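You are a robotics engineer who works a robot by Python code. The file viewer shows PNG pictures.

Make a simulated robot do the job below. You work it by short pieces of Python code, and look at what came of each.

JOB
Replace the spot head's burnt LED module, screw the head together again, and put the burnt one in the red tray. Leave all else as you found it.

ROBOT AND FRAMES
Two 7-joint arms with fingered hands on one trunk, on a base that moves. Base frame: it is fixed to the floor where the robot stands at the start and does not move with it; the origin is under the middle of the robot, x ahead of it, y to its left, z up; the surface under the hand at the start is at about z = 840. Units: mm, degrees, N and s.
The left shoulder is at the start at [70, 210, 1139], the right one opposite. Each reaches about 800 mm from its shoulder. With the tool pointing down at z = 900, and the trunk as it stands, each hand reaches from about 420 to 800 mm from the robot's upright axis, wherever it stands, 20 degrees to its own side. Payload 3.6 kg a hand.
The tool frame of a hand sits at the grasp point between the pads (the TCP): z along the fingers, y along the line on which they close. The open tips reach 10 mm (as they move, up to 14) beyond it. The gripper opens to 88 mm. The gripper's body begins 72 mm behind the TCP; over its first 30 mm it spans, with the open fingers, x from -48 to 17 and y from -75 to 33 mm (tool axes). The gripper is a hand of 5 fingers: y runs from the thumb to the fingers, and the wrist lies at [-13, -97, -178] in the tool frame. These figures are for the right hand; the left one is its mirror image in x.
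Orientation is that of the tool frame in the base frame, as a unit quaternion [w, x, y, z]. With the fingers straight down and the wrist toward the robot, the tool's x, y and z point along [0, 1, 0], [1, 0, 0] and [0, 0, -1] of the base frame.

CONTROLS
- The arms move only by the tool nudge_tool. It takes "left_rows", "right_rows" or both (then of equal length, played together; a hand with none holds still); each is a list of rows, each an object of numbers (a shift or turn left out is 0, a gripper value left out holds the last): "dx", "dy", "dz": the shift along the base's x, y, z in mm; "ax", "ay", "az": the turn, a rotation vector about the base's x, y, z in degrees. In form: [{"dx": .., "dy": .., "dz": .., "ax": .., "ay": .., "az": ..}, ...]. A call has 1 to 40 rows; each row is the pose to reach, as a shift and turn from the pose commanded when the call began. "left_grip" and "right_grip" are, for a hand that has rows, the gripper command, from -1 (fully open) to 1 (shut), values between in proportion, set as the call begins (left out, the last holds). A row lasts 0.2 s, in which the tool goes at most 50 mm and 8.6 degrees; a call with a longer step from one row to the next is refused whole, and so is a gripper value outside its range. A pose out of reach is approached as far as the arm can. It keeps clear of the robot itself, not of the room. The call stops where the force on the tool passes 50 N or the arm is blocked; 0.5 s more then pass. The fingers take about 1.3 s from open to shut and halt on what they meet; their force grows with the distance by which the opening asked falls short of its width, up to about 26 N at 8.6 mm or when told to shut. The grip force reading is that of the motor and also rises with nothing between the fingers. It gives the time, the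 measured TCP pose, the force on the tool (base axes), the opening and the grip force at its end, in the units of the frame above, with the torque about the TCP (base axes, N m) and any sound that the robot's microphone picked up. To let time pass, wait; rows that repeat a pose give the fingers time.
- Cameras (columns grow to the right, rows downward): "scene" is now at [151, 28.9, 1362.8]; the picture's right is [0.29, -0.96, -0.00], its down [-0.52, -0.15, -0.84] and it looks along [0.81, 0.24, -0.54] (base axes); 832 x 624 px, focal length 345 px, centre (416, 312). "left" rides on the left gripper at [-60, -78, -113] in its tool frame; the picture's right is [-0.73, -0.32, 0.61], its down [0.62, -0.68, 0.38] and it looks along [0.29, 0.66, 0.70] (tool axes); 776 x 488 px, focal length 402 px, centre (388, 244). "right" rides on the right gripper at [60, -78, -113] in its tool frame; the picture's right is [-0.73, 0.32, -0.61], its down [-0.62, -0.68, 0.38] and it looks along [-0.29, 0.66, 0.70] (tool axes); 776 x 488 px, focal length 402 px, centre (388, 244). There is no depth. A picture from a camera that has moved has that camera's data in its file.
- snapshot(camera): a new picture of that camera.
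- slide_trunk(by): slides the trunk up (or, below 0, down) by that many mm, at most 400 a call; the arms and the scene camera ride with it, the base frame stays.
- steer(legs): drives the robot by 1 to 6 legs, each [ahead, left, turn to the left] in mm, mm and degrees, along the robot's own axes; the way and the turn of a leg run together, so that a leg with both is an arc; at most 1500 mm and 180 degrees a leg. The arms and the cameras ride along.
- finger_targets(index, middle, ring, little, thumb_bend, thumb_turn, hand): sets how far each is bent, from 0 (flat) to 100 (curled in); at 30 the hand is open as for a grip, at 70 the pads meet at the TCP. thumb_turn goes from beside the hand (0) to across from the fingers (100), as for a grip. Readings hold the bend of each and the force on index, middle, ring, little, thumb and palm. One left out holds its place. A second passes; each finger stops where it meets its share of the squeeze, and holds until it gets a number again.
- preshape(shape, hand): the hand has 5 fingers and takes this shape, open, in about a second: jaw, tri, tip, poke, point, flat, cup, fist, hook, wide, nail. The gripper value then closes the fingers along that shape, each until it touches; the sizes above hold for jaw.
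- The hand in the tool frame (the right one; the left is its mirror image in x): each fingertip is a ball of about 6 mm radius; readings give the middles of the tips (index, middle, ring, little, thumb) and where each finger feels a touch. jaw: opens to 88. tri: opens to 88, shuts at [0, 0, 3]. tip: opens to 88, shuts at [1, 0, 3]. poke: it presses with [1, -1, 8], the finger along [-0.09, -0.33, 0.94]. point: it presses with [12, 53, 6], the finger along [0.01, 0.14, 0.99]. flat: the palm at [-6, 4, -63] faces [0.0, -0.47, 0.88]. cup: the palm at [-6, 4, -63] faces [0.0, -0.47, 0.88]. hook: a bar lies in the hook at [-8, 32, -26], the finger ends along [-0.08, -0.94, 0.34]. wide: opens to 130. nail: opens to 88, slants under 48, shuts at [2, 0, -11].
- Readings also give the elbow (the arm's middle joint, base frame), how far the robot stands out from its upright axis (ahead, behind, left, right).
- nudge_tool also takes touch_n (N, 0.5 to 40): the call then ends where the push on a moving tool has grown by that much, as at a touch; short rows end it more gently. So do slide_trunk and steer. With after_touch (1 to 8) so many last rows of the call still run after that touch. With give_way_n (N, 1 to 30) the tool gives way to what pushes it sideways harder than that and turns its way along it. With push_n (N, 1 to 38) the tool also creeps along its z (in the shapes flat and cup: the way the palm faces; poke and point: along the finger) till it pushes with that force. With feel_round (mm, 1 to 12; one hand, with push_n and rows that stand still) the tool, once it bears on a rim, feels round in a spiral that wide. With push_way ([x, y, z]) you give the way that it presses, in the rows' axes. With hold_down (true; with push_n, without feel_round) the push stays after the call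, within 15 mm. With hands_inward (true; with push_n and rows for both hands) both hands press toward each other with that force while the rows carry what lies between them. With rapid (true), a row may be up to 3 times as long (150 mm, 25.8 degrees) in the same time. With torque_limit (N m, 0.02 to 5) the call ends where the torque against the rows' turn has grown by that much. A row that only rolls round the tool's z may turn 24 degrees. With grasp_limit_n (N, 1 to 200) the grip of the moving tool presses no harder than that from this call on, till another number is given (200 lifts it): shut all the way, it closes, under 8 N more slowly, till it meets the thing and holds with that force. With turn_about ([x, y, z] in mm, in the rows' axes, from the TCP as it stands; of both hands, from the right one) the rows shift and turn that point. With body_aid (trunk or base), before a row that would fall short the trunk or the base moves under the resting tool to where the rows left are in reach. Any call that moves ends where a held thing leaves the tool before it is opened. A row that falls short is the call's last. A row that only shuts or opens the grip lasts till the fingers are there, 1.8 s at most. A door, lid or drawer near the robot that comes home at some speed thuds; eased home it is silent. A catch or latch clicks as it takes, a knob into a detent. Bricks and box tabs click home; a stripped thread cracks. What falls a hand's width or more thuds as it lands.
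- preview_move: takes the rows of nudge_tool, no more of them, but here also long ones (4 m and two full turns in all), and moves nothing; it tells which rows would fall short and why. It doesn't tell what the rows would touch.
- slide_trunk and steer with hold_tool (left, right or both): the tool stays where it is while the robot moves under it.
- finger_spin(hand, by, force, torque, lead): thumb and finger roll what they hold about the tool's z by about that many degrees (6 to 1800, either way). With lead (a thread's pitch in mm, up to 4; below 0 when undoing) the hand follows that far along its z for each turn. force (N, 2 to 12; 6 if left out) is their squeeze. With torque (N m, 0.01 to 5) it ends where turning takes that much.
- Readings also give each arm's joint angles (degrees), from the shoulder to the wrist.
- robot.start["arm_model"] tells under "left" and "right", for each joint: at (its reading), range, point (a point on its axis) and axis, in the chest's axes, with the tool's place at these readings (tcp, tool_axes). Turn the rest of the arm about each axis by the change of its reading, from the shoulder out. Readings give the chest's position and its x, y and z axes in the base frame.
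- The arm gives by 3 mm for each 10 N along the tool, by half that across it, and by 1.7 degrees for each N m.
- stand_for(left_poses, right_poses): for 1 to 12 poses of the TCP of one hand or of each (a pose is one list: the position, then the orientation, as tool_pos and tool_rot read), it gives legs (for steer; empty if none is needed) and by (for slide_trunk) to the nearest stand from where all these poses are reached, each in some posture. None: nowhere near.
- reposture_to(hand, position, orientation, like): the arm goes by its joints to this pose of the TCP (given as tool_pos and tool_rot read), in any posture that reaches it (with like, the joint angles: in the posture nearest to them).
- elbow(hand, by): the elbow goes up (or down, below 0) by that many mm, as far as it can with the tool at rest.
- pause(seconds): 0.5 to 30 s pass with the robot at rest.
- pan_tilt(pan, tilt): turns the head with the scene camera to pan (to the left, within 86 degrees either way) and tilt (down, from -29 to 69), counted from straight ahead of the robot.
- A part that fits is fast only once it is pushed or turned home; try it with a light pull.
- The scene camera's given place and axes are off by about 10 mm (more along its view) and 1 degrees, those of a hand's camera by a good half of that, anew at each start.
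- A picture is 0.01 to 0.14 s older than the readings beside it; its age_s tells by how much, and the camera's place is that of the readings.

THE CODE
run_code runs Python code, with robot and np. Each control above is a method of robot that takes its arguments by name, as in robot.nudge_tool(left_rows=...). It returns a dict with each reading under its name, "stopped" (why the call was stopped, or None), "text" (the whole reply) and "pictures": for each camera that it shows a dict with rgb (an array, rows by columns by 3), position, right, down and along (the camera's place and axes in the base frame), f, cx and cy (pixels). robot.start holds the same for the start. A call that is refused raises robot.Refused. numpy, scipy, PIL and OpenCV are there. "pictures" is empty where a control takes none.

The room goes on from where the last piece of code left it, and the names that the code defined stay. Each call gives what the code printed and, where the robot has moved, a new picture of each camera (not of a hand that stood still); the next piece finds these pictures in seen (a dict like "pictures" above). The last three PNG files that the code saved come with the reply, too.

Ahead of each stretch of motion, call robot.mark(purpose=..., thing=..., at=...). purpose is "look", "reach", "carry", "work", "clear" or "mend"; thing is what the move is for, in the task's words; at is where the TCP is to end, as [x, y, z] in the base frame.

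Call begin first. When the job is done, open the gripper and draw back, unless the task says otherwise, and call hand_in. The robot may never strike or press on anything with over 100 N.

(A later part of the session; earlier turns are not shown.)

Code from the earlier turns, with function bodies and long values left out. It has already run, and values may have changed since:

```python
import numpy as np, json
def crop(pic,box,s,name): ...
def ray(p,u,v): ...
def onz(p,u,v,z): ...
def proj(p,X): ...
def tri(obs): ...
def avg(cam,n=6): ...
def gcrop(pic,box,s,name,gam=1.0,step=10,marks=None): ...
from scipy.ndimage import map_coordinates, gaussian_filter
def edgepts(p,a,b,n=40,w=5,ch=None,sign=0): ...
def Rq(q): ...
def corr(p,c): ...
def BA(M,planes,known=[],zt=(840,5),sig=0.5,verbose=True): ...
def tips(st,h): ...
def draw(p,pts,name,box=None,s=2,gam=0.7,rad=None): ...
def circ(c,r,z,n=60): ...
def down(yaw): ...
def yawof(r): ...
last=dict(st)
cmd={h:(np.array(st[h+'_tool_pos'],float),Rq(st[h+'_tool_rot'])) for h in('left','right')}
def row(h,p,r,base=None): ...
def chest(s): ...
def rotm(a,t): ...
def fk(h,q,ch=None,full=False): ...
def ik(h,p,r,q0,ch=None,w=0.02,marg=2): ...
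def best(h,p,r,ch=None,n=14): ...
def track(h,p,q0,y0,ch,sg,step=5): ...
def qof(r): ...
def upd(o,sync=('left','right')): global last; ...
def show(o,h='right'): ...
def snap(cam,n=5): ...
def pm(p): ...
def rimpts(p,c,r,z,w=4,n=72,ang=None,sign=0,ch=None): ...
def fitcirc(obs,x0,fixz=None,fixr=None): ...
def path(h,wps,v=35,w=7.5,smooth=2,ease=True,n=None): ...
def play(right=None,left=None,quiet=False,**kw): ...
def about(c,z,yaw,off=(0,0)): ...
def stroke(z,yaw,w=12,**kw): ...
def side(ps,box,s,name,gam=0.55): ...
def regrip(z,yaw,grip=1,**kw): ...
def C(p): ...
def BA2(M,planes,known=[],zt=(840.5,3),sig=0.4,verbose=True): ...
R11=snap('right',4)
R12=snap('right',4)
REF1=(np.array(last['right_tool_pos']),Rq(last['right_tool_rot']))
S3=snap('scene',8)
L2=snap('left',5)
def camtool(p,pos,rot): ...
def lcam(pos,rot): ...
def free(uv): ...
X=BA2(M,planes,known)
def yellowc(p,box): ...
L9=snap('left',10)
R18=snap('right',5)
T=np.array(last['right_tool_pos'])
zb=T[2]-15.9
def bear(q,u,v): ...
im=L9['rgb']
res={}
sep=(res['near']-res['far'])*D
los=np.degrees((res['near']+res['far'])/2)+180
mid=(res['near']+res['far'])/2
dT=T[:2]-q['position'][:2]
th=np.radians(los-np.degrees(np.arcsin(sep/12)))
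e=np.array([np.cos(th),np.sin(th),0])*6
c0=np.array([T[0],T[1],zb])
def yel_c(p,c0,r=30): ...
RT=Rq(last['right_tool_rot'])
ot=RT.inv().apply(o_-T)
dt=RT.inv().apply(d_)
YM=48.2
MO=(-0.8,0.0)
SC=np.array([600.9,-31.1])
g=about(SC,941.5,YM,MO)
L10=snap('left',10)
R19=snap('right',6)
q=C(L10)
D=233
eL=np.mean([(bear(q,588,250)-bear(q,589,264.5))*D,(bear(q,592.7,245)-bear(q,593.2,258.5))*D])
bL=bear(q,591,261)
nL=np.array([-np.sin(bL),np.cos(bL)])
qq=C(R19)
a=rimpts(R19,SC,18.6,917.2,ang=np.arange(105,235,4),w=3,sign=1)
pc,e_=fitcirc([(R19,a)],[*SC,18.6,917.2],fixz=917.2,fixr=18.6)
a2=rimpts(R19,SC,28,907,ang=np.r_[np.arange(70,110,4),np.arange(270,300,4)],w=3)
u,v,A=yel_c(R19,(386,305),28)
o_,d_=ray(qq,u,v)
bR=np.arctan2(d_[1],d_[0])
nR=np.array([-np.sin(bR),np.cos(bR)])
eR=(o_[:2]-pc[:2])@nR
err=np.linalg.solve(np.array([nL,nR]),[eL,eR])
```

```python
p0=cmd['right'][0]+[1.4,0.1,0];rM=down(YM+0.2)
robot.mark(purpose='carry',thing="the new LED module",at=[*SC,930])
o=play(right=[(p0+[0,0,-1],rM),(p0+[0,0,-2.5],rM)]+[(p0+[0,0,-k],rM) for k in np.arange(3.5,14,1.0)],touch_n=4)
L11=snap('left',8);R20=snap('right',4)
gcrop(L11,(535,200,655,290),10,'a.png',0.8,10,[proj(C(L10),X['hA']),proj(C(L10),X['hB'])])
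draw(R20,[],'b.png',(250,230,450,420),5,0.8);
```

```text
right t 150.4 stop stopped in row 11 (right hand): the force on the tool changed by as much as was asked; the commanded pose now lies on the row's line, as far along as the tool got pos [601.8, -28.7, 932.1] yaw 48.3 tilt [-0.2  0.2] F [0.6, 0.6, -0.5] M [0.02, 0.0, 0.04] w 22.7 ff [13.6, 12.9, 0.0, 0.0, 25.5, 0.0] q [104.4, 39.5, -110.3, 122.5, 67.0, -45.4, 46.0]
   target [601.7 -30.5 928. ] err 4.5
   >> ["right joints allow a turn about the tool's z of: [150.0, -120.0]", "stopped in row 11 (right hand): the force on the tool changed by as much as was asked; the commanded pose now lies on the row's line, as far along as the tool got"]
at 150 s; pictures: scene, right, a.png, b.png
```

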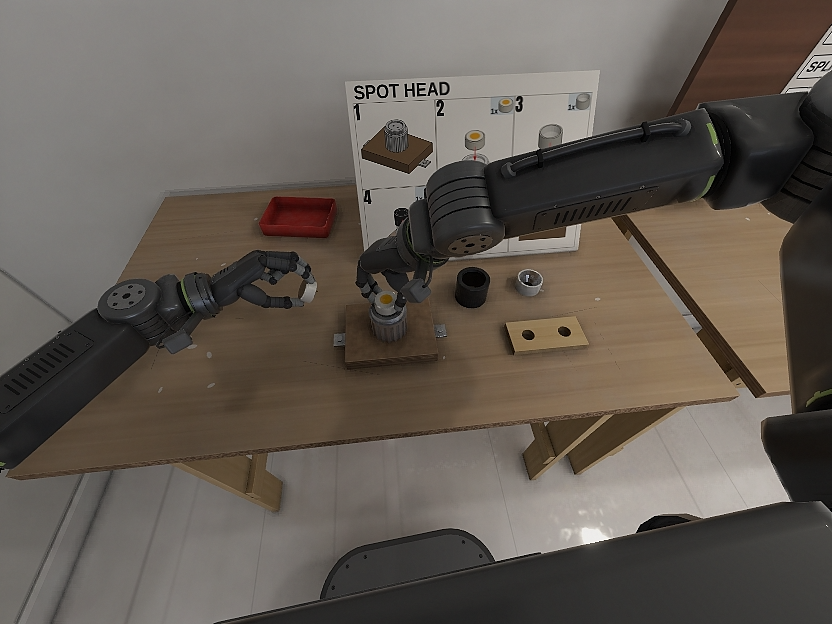

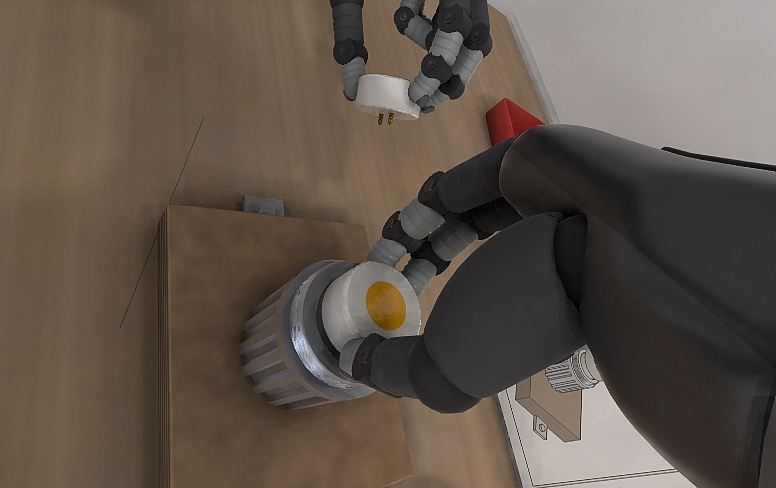

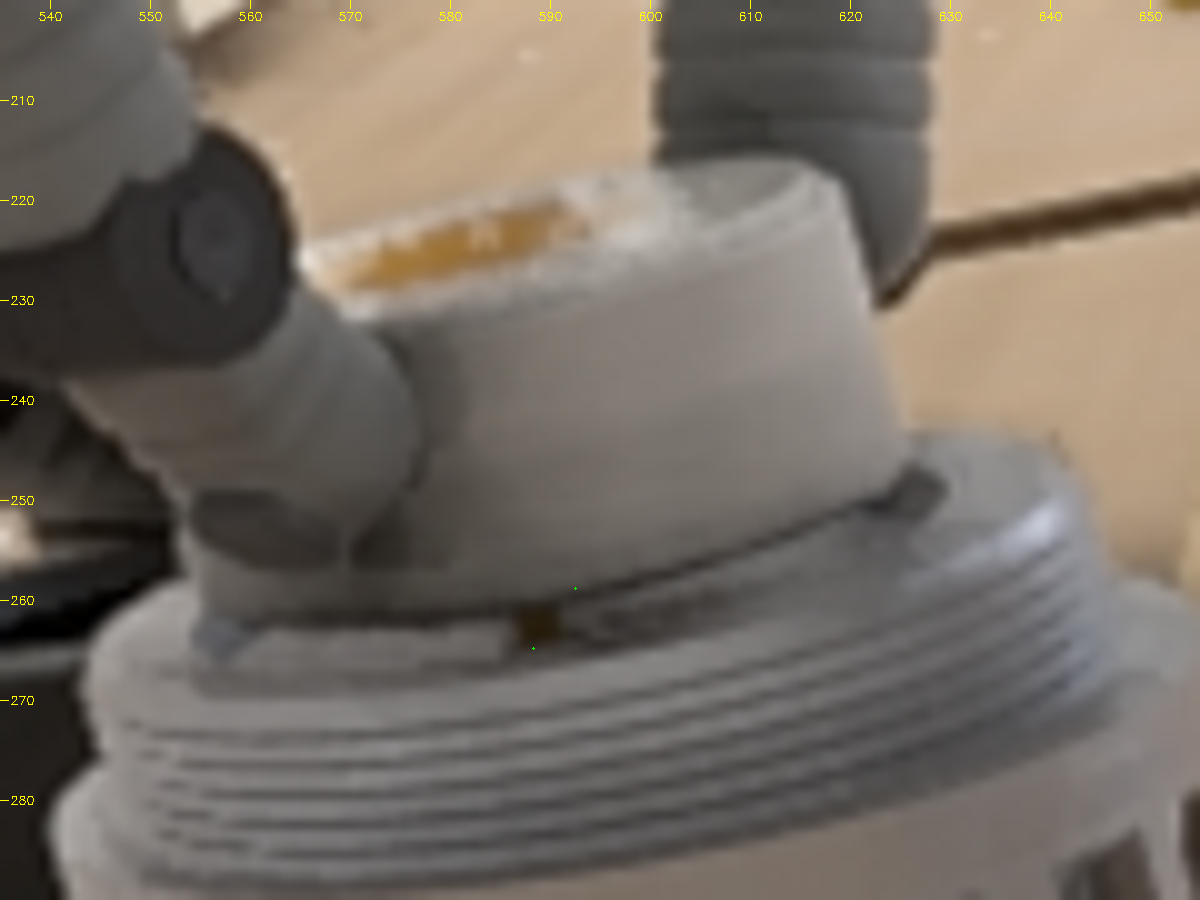

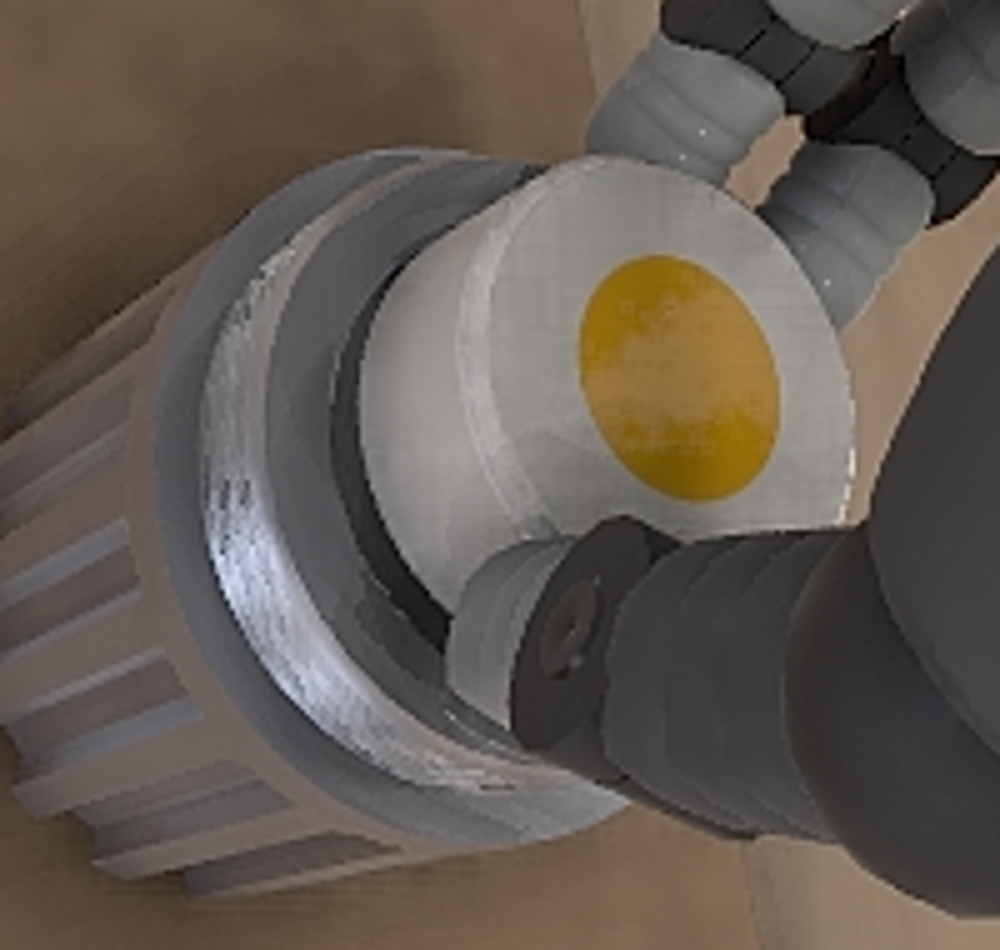

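```python
robot.mark(purpose='work',thing="the new LED module",at=[*SC,928.5])
o=play(right=[cmd['right']]*7,push_n=15)
print(o['right_fingertips'],o['right_touch'],o.get('right_mean force'))
L12=snap('left',8);R21=snap('right',4)
gcrop(L12,(535,200,655,290),10,'a.png',0.8,10)
draw(R21,[],'b.png',(250,230,450,420),5,0.8);
```

```text
right t 152.2 stop None pos [602.2, -29.1, 927.0] yaw 48.5 tilt [0.2 0.3] F [0.5, -3.4, 14.8] M [0.03, -0.02, 0.07] w 22.6 ff [16.4, 15.9, 0.0, 0.0, 28.6, 0.0] q [103.2, 39.4, -110.4, 122.2, 65.5, -44.9, 46.3]
   target [601.8 -28.7 932.1] err 5.1
   >> ["right joints allow a turn about the tool's z of: [150.0, -120.0]", 'heard: snap']
[[7.5, 17.3, 3.9], [-6.0, 17.5, 2.7], [-21.1, -4.5, -55.6], [-31.4, -5.2, -58.4], [0.9, -20.3, 2.4]] [[5.6, 15.7, 3.5], [-5.8, 14.4, 4.5], None, None, [0.9, -17.2, 1.2]] [1.1, -1.0, 9.97]
at 152 s; pictures: scene, right, a.png, b.png
```

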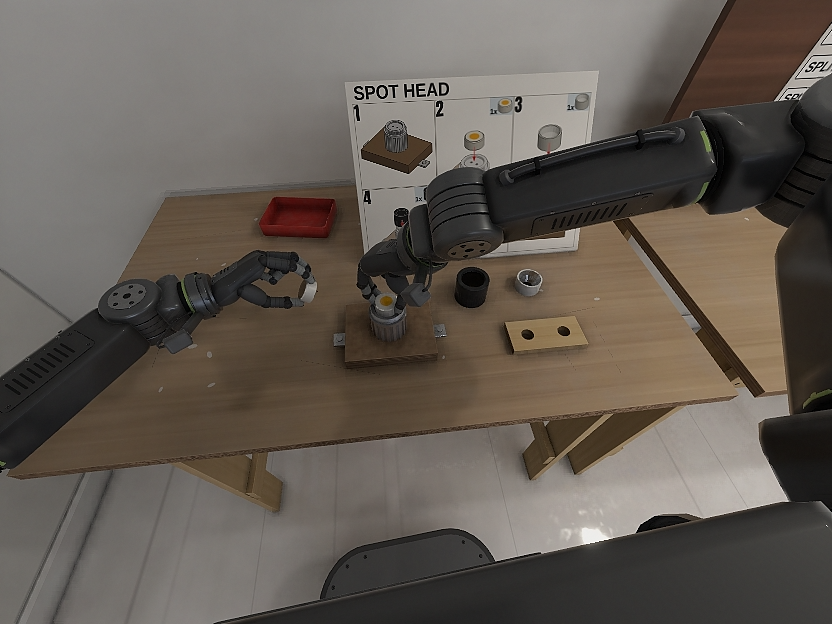

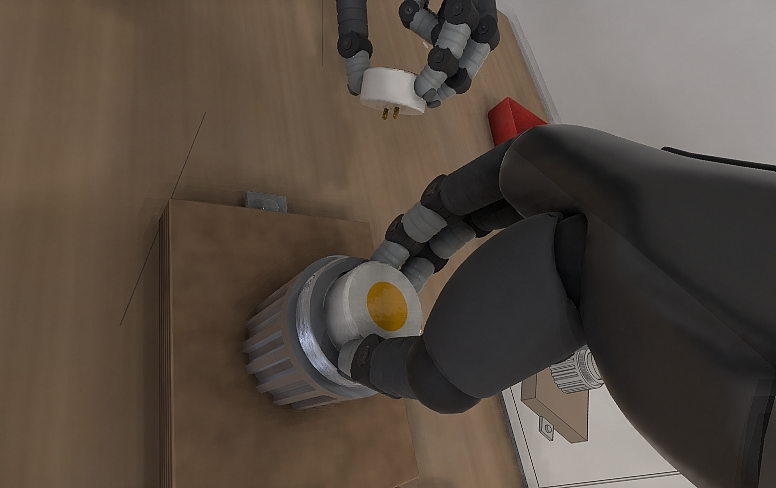

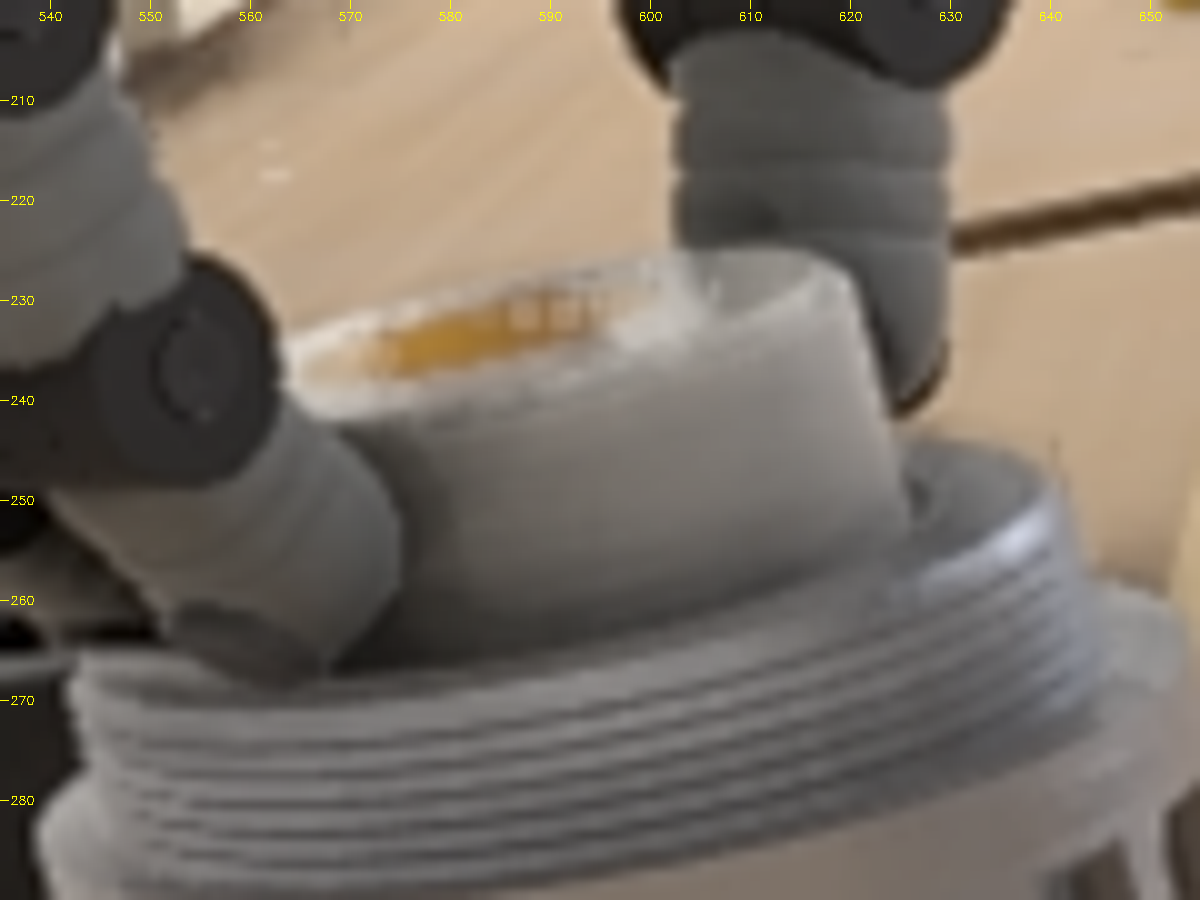

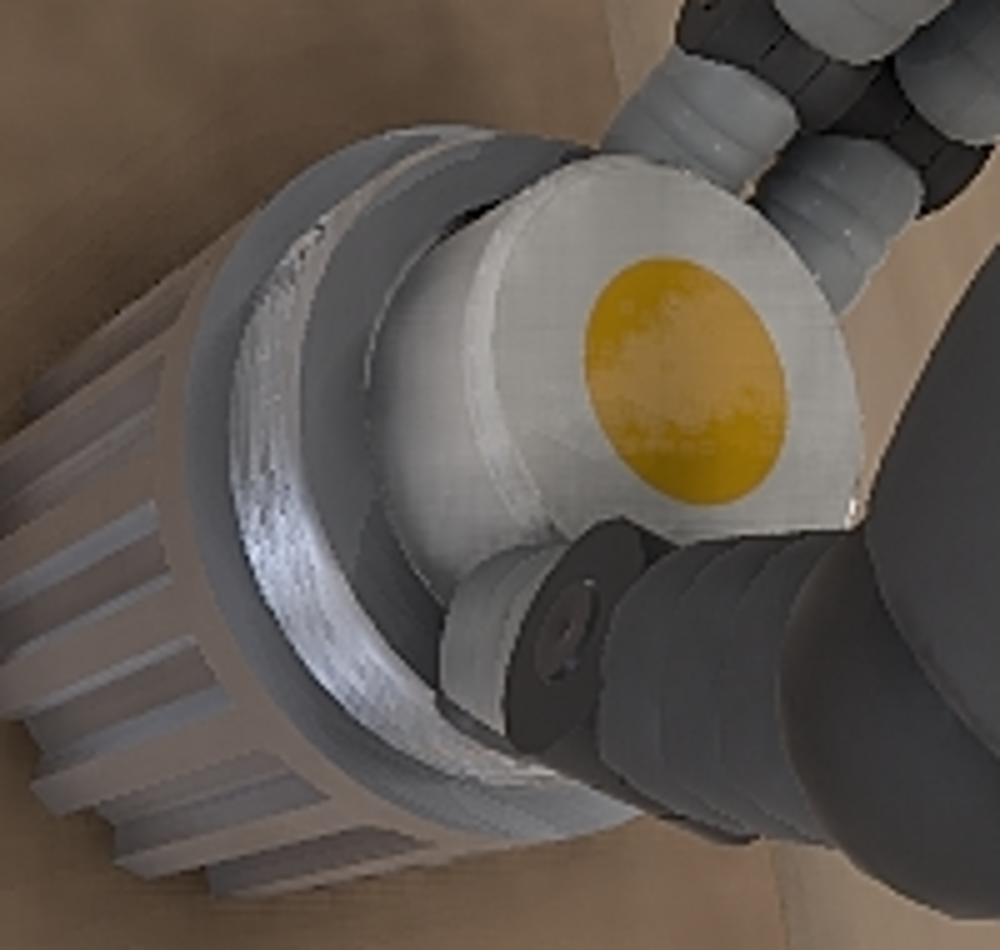

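```python
o=robot.pause(seconds=0.5);upd(o,sync=('right',));show(o);print(o.get('right_mean force'))
u,v,A=yel_c(R21,(387,306),28)
print('new top',tri([(C(R21),u,v),(C(L12),585,233.6)]))
print('old top',tri([(C(L2),438.8,354.2),(C(S3),386.1,301.9)]))
for z in (929,930,931): print(z,onz(C(L2),438.8,354.2,z),onz(C(R21),u,v,z))
```

```text
right t 152.7 stop None pos [602.2, -29.1, 927.0] yaw 48.5 tilt [0.2 0.3] F [0.7, -3.1, 15.4] M [0.0, -0.03, 0.05] w 22.6 ff [16.3, 16.0, 0.1, 0.0, 28.8, 0.0] q [103.2, 39.3, -110.4, 122.1, 65.5, -44.9, 46.3]
[1.02, -2.78, 15.68]
new top (array([598.83, -31.13, 931.43]), [0.1, 0.1])
old top (array([601.61, -31.1 , 927.92]), [0.2, 0.2])
929 [600.99 -31.15 929.  ] [600.76 -30.65 929.  ]
930 [600.34 -31.06 930.  ] [599.9  -30.85 930.  ]
931 [599.7  -30.96 931.  ] [599.04 -31.06 931.  ]
at 153 s; pictures: scene
```

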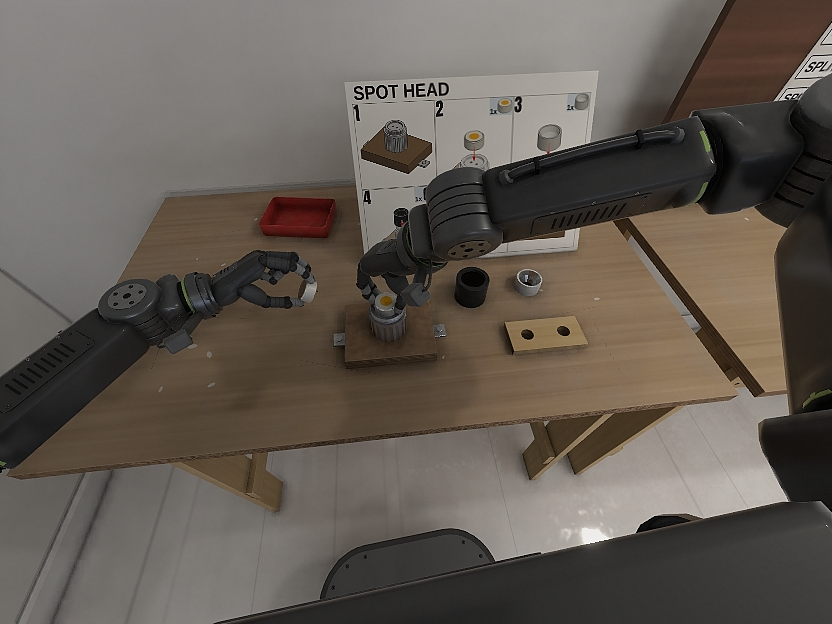

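```python
p0=cmd['right'][0]-[0,0,5.0];cmd['right']=(p0,cmd['right'][1]);r_=cmd['right'][1]
o=play(right=[(p0+[0,0,k],r_) for k in(2,4,5.3,6.2,6.2,6.2,6.2)])
print(o.get('right_mean force'))
L13=snap('left',8)
side([L12,L13],(535,200,655,290),6,'a.png',0.8)
```

```text
right t 154.2 stop None pos [601.7, -30.6, 928.2] yaw 48.5 tilt [-0.   0.3] F [3.1, 0.0, 1.9] M [0.04, -0.06, 0.07] w 22.5 ff [16.3, 15.4, 0.0, 0.0, 24.8, 0.0] q [103.4, 39.6, -110.2, 122.6, 65.7, -45.3, 46.3]
   target [602.2 -29.1 928.2] err 1.6
   >> ["right joints allow a turn about the tool's z of: [150.0, -120.0]"]
[3.18, 0.27, 1.92]
at 154 s; pictures: scene, a.png
```

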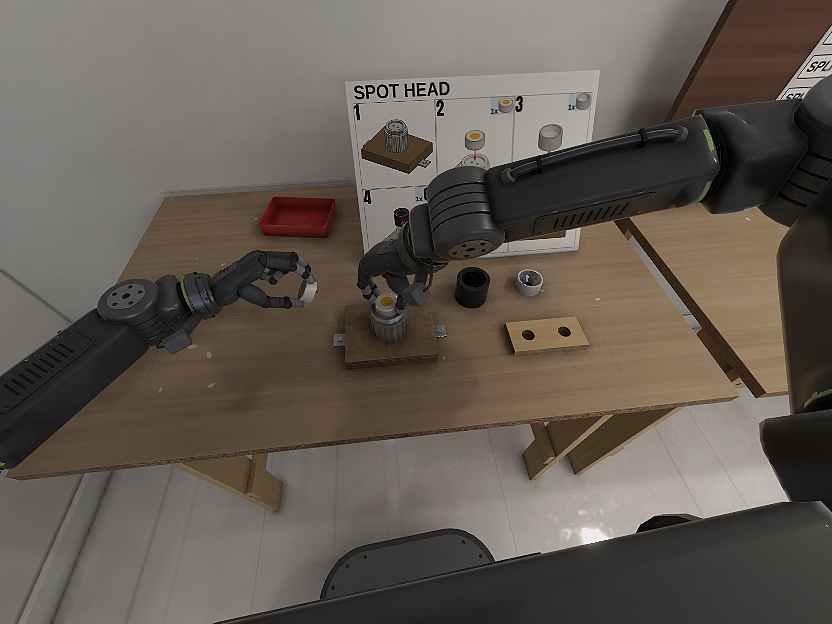

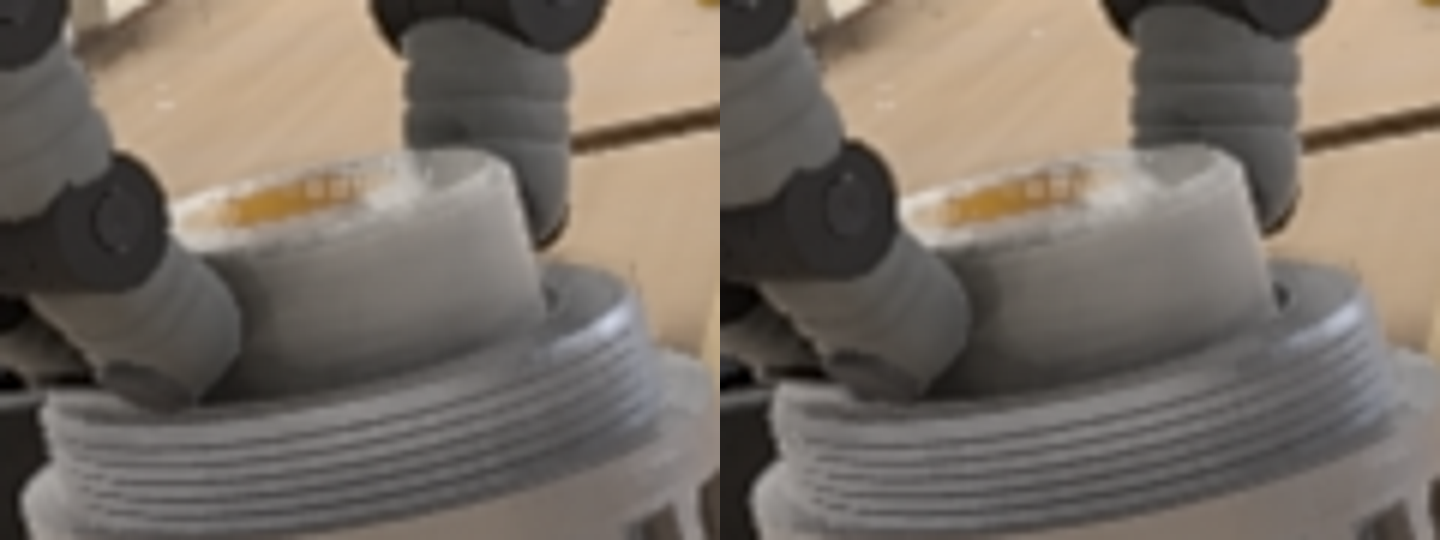

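```python
p0=cmd['right'][0]
o=play(right=[(p0+[0,0,k],r_) for k in(1.2,2.1,2.1,2.1,2.1)])
print(o.get('right_mean force'))
L14=snap('left',8)
side([L12,L14],(535,200,655,290),6,'a.png',0.8)
```

```text
right t 155.3 stop None pos [602.0, -30.8, 928.7] yaw 48.5 tilt [-0.3  0.2] F [1.6, -0.2, -2.8] M [0.02, -0.02, 0.06] w 22.0 ff [15.7, 14.4, 0.1, 0.0, 24.4, 0.0] q [103.5, 39.6, -110.2, 122.5, 66.1, -45.3, 46.0]
   target [602.2 -29.1 930.3] err 2.3
   >> ["right joints allow a turn about the tool's z of: [150.0, -120.0]"]
[1.3, 0.29, -2.92]
at 155 s; pictures: scene, a.png
```

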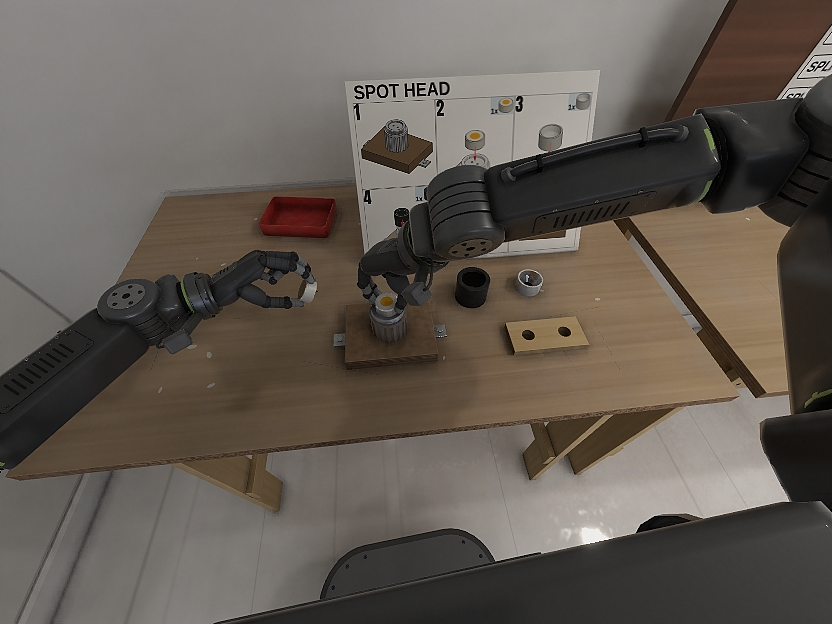

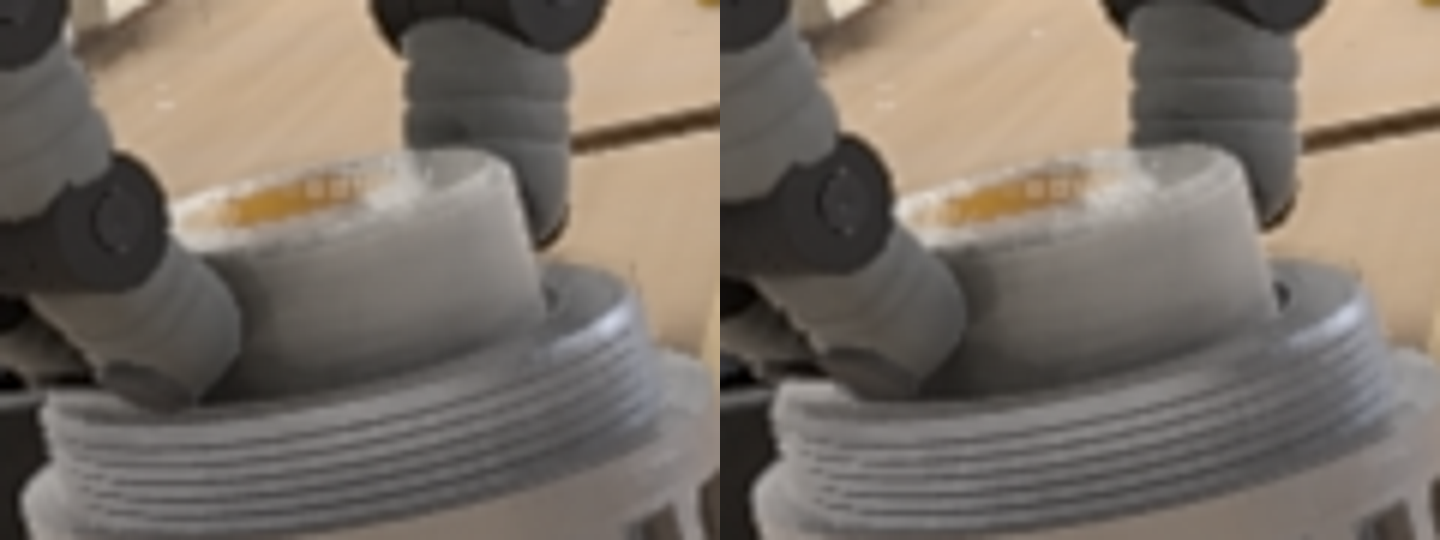

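```python
robot.mark(purpose='clear',thing="the new LED module",at=[*SC,966])
c=cmd['right']
o=play(right=[(c[0]-[0,0,0.8],c[1])]*3,right_grip=-0.4)
o=play(right=path('right',[([601.5,-30.8,945],down(50)),([601.5,-31.5,966],down(60))],v=14,smooth=1))
R22=snap('right',5);S6=snap('scene',8);L15=snap('left',6)
side([R12,R22],(210,270,380,420),4.4,'a.png',0.6)
side([S3,S6],(360,280,420,350),10,'b.png',0.7)
draw(L15,np.vstack([circ(X['hA']/2+X['hB']/2,16.2,930),circ(X['hA']/2+X['hB']/2,23.5,917.2)]),'c.png',(535,200,655,290),9,0.8);
```

```text
right t 157.1 stop None pos [601.6, -31.0, 928.6] yaw 48.5 tilt [-0.2  0.2] F [0.3, 0.0, 0.4] M [-0.01, 0.01, -0.01] w 60.0 ff [0.0, 0.0, 0.0, 0.0, 0.0, 0.0] q [103.5, 39.6, -110.1, 122.5, 66.1, -45.4, 46.2]
   target [602.2 -29.1 929.5] err 2.2
   >> ["right joints allow a turn about the tool's z of: [150.0, -120.0]"]
right t 158.4 stop None pos [600.8, -31.4, 965.4] yaw 59.6 tilt [-0.1 -0.1] F [0.0, -0.1, 0.3] M [-0.01, 0.01, 0.01] w 60.0 ff [0.0, 0.0, 0.1, 0.0, 0.1, 0.0] q [107.2, 41.2, -107.6, 119.6, 84.6, -43.5, 22.9]
   target [601.5 -31.5 966. ] err 0.9
   >> ["right joints allow a turn about the tool's z of: [150.0, -100.0]"]
at 158 s; pictures: scene, right, a.png, b.png, c.png
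```

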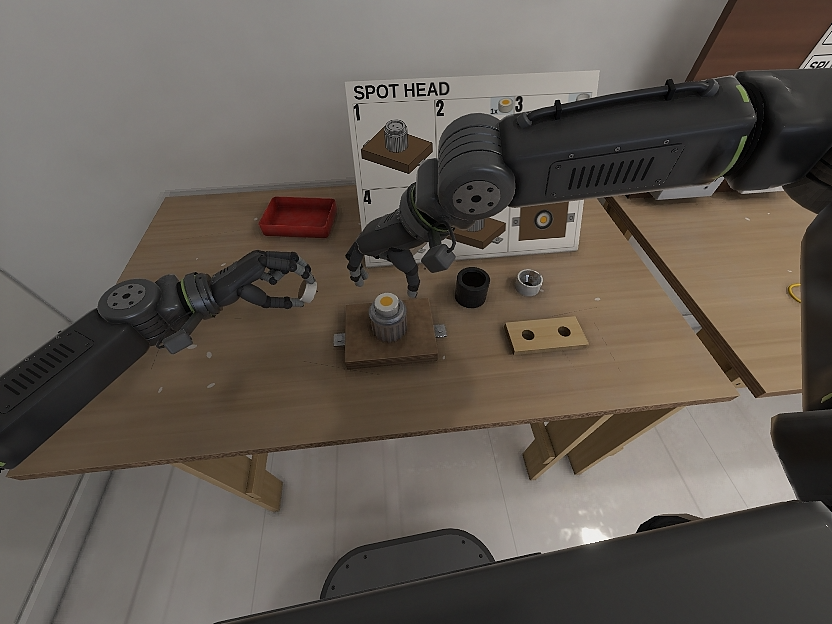

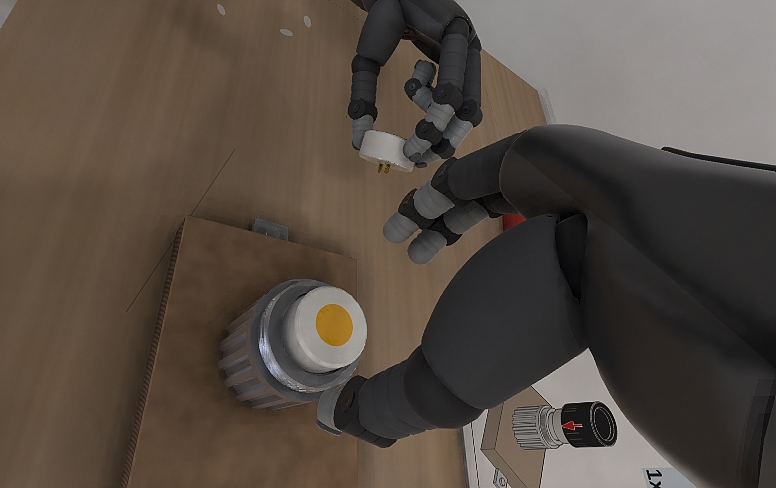

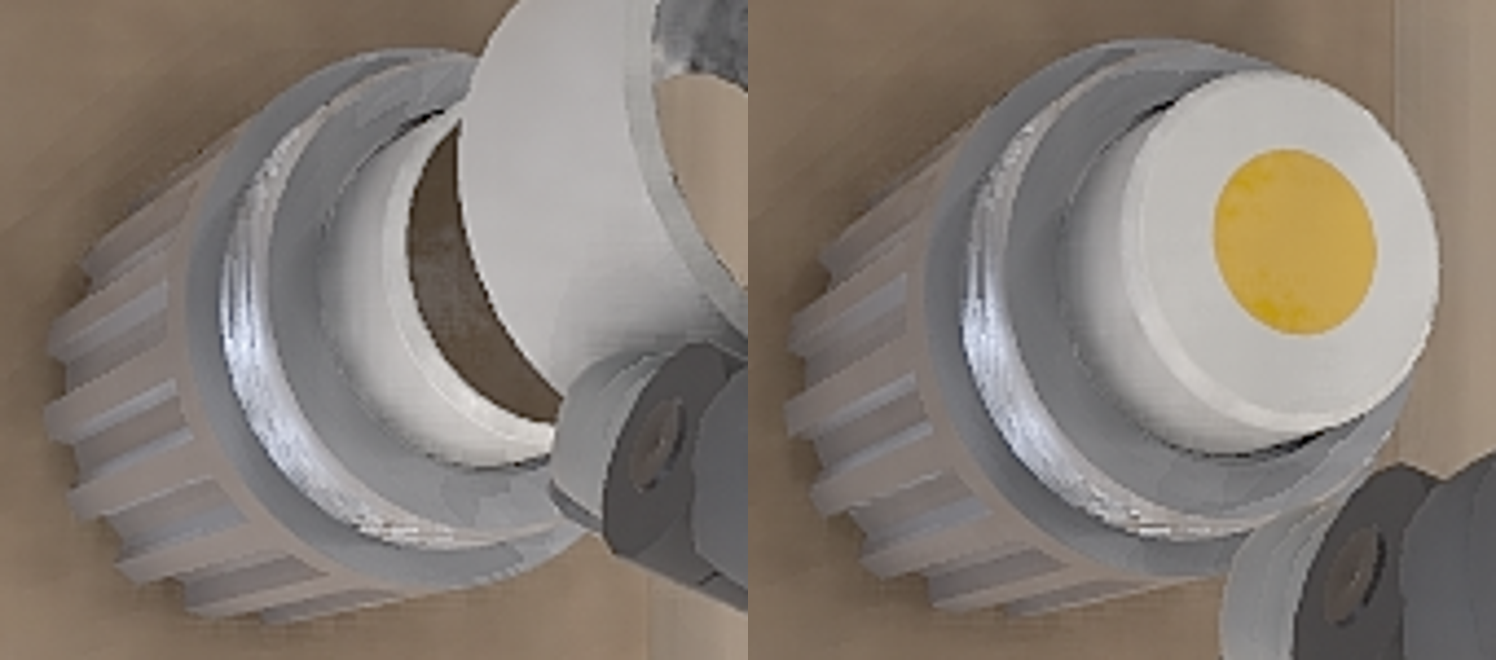

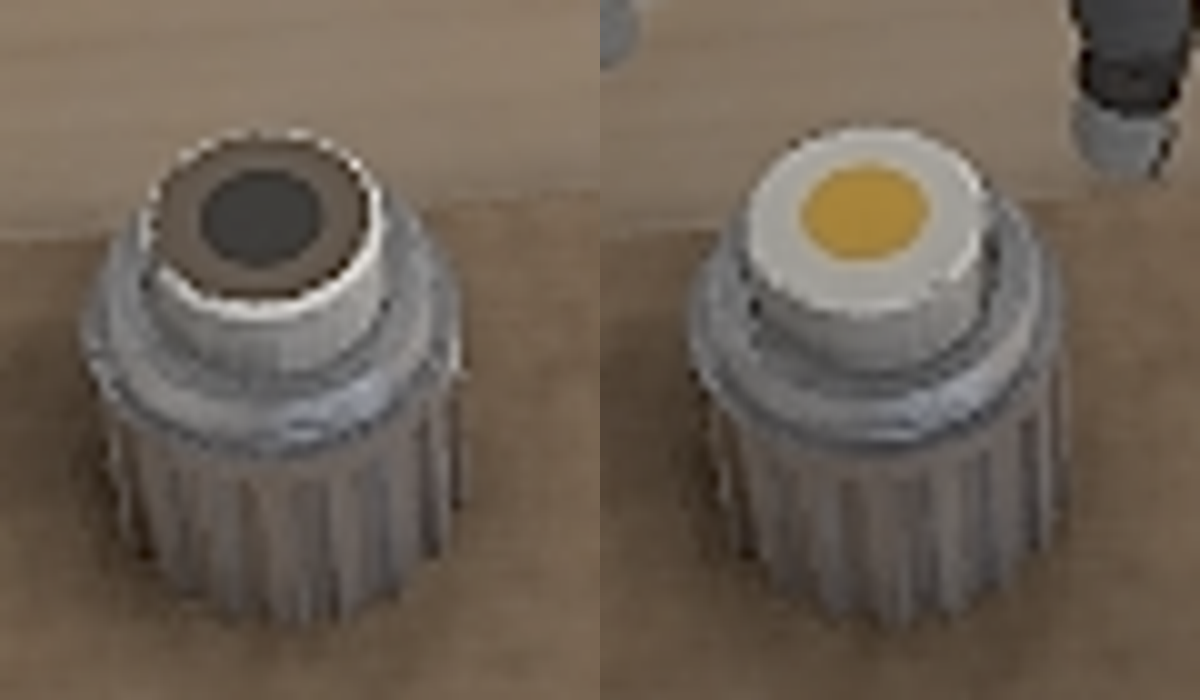

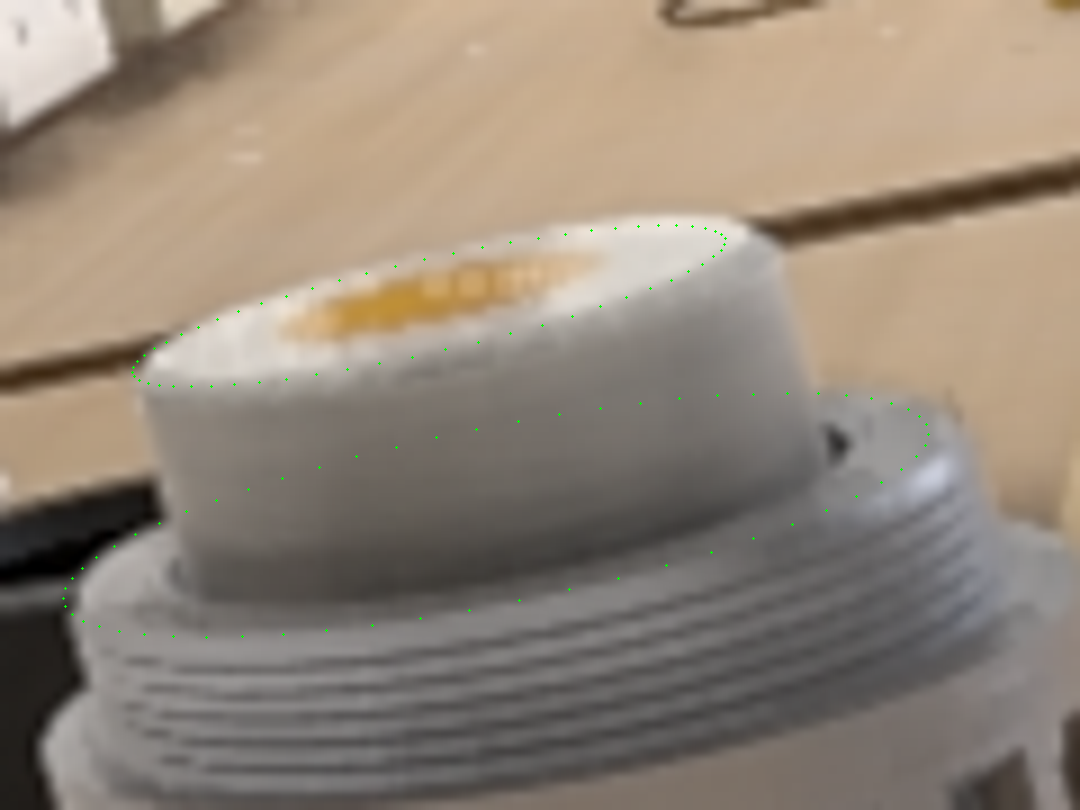

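```python
PR=REF1[0][:2].copy()
robot.mark(purpose='reach',thing="the reflector",at=[*PR,853])
o=play(right=path('right',[([630,-150,962],down(60)),([660,-275,930],down(60)),([*PR,900],down(60)),([*PR,885],down(60))],v=32))
R23=snap('right',4)
a=rimpts(R23,PR,22.2,865.5,ang=np.arange(20,150,5),sign=-1,w=6);rc,e_=fitcirc([(R23,a)],[*PR,22.2,865.5],fixz=865.5);print(rc,e_)
draw(R23,np.vstack([circ(rc,22.2,865.5),circ(rc,22.2,840.2)]),'a.png',(240,230,420,420),5,0.8);
```

```text
right t 162.0 stop None pos [663.8, -290.1, 884.3] yaw 59.6 tilt [-0.3 -0.1] F [-0.5, -0.5, 0.5] M [0.0, -0.01, 0.0] w 60.0 ff [0.0, 0.1, 0.0, 0.1, 0.0, 0.1] q [93.2, 68.5, -106.5, 96.3, 115.6, -47.1, -44.8]
   target [ 664.4 -291.3  885. ] err 1.5
   >> ["right joints allow a turn about the tool's z of: [160.0, -50.0]"]
[ 662.25 -291.27   21.8   865.5 ] 0.12770654939959714
at 162 s; pictures: scene, right, a.png
```

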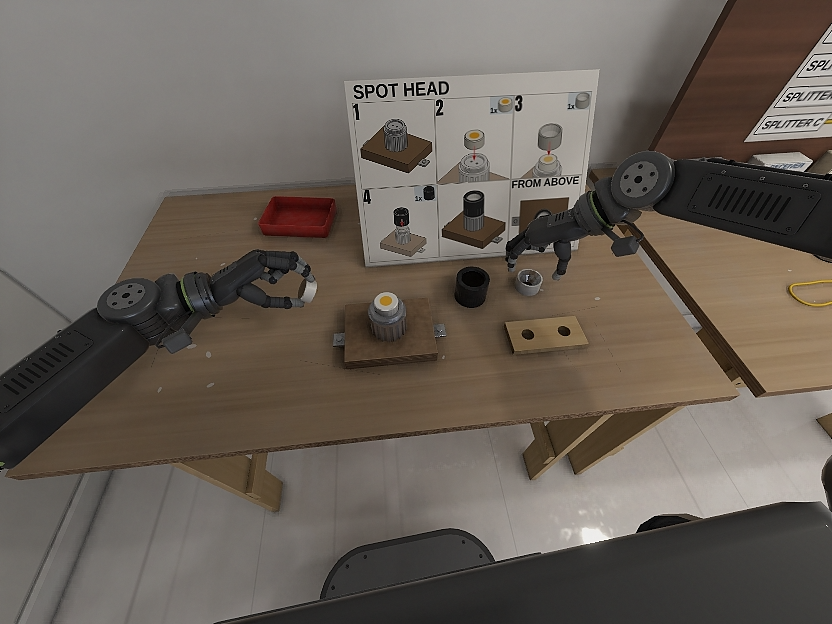

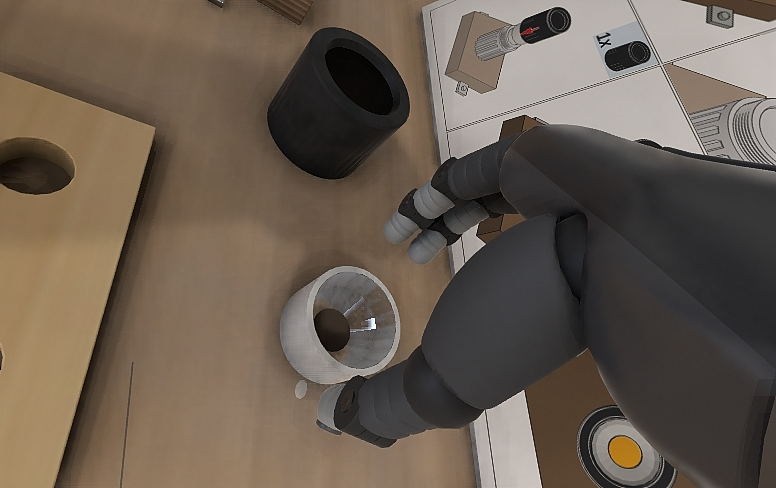

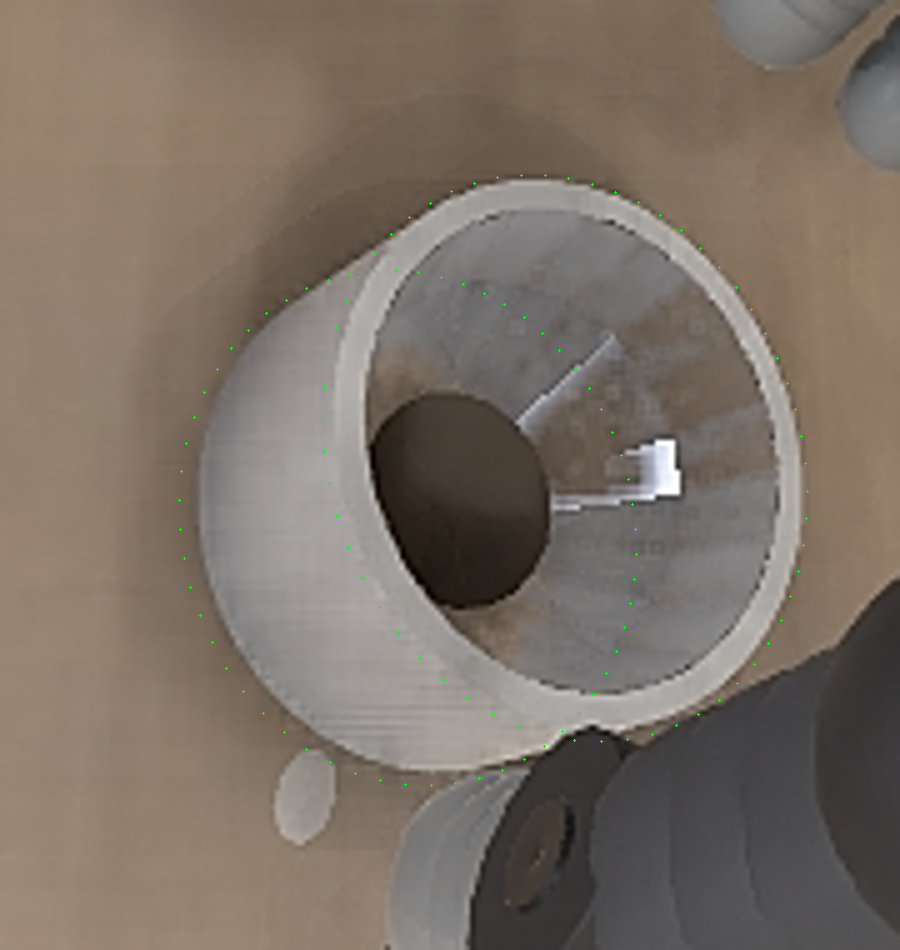

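```python
g=([664.2,-291.3,853.0],down(60))
o=play(right=path('right',[g],v=12,smooth=1))
o=play(right=[g]*5,right_grip=1,grasp_limit_n=10)
print(o['right_fingertips'],o['right_touch'],o.get('right_mean force'))
R24=snap('right',4);ZR=o['right_tool_pos'][2]
if o['right_finger forces'][4]>5:
    robot.mark(purpose='carry',thing="the reflector",at=[*SC,939])
    o=play(right=path('right',[([664.2,-291.3,900],down(60)),([650,-230,960],down(60)),([606,-50,972],down(60)),([*SC,965],down(60)),([*SC,950],down(60))],v=30)+[([*SC,950],down(60))])
    R25=snap('right',5);L16=snap('left',8)
    side([R11,R24,R25],(270,220,450,420),2.8,'a.png',0.7)
    gcrop(L16,(525,170,665,290),8,'b.png',0.8,10)
```

```text
right t 163.3 stop None pos [662.8, -292.4, 851.6] yaw 59.6 tilt [-0.1  0. ] F [0.7, -0.1, -0.6] M [0.0, 0.03, 0.01] w 60.0 ff [0.0, 0.0, 0.0, 0.0, 0.0, 0.1] q [88.9, 67.2, -107.4, 94.4, 116.2, -42.8, -48.0]
   target [ 664.2 -291.3  853. ] err 2.3
   >> ["right joints allow a turn about the tool's z of: [20.0, -60.0]"]
right t 165.6 stop None pos [662.7, -292.4, 851.8] yaw 59.6 tilt [-0.3 -0.1] F [0.3, 0.6, 0.6] M [-0.02, -0.02, 0.0] w 35.8 ff [3.9, 3.9, 0.0, 0.0, 7.4, 0.0] q [89.0, 67.2, -107.4, 94.4, 116.2, -42.8, -47.9]
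   target [ 664.2 -291.3  853. ] err 2.2
   >> ["right joints allow a turn about the tool's z of: [20.0, -60.0]"]
[[6.4, 22.5, 2.4], [-6.9, 23.7, 2.9], [-21.0, -5.5, -53.5], [-30.6, -7.1, -57.9], [-0.5, -27.2, 2.7]] [[5.6, 19.6, 2.6], [-6.0, 19.5, 4.2], None, None, [-1.4, -22.6, 2.9]] [-0.13, 0.0, 0.08]
right t 169.7 stop None pos [601.1, -32.2, 949.2] yaw 59.6 tilt [-0.3 -0.1] F [-0.1, -0.2, -0.1] M [0.01, -0.02, 0.05] w 36.4 ff [4.5, 5.4, 0.0, 0.0, 9.1, 0.1] q [106.7, 40.8, -110.1, 119.8, 81.8, -41.2, 24.5]
   target [600.9 -31.1 950. ] err 1.4
   >> ["right joints allow a turn about the tool's z of: [160.0, -100.0]"]
at 170 s; pictures: scene, right, a.png, b.png
```

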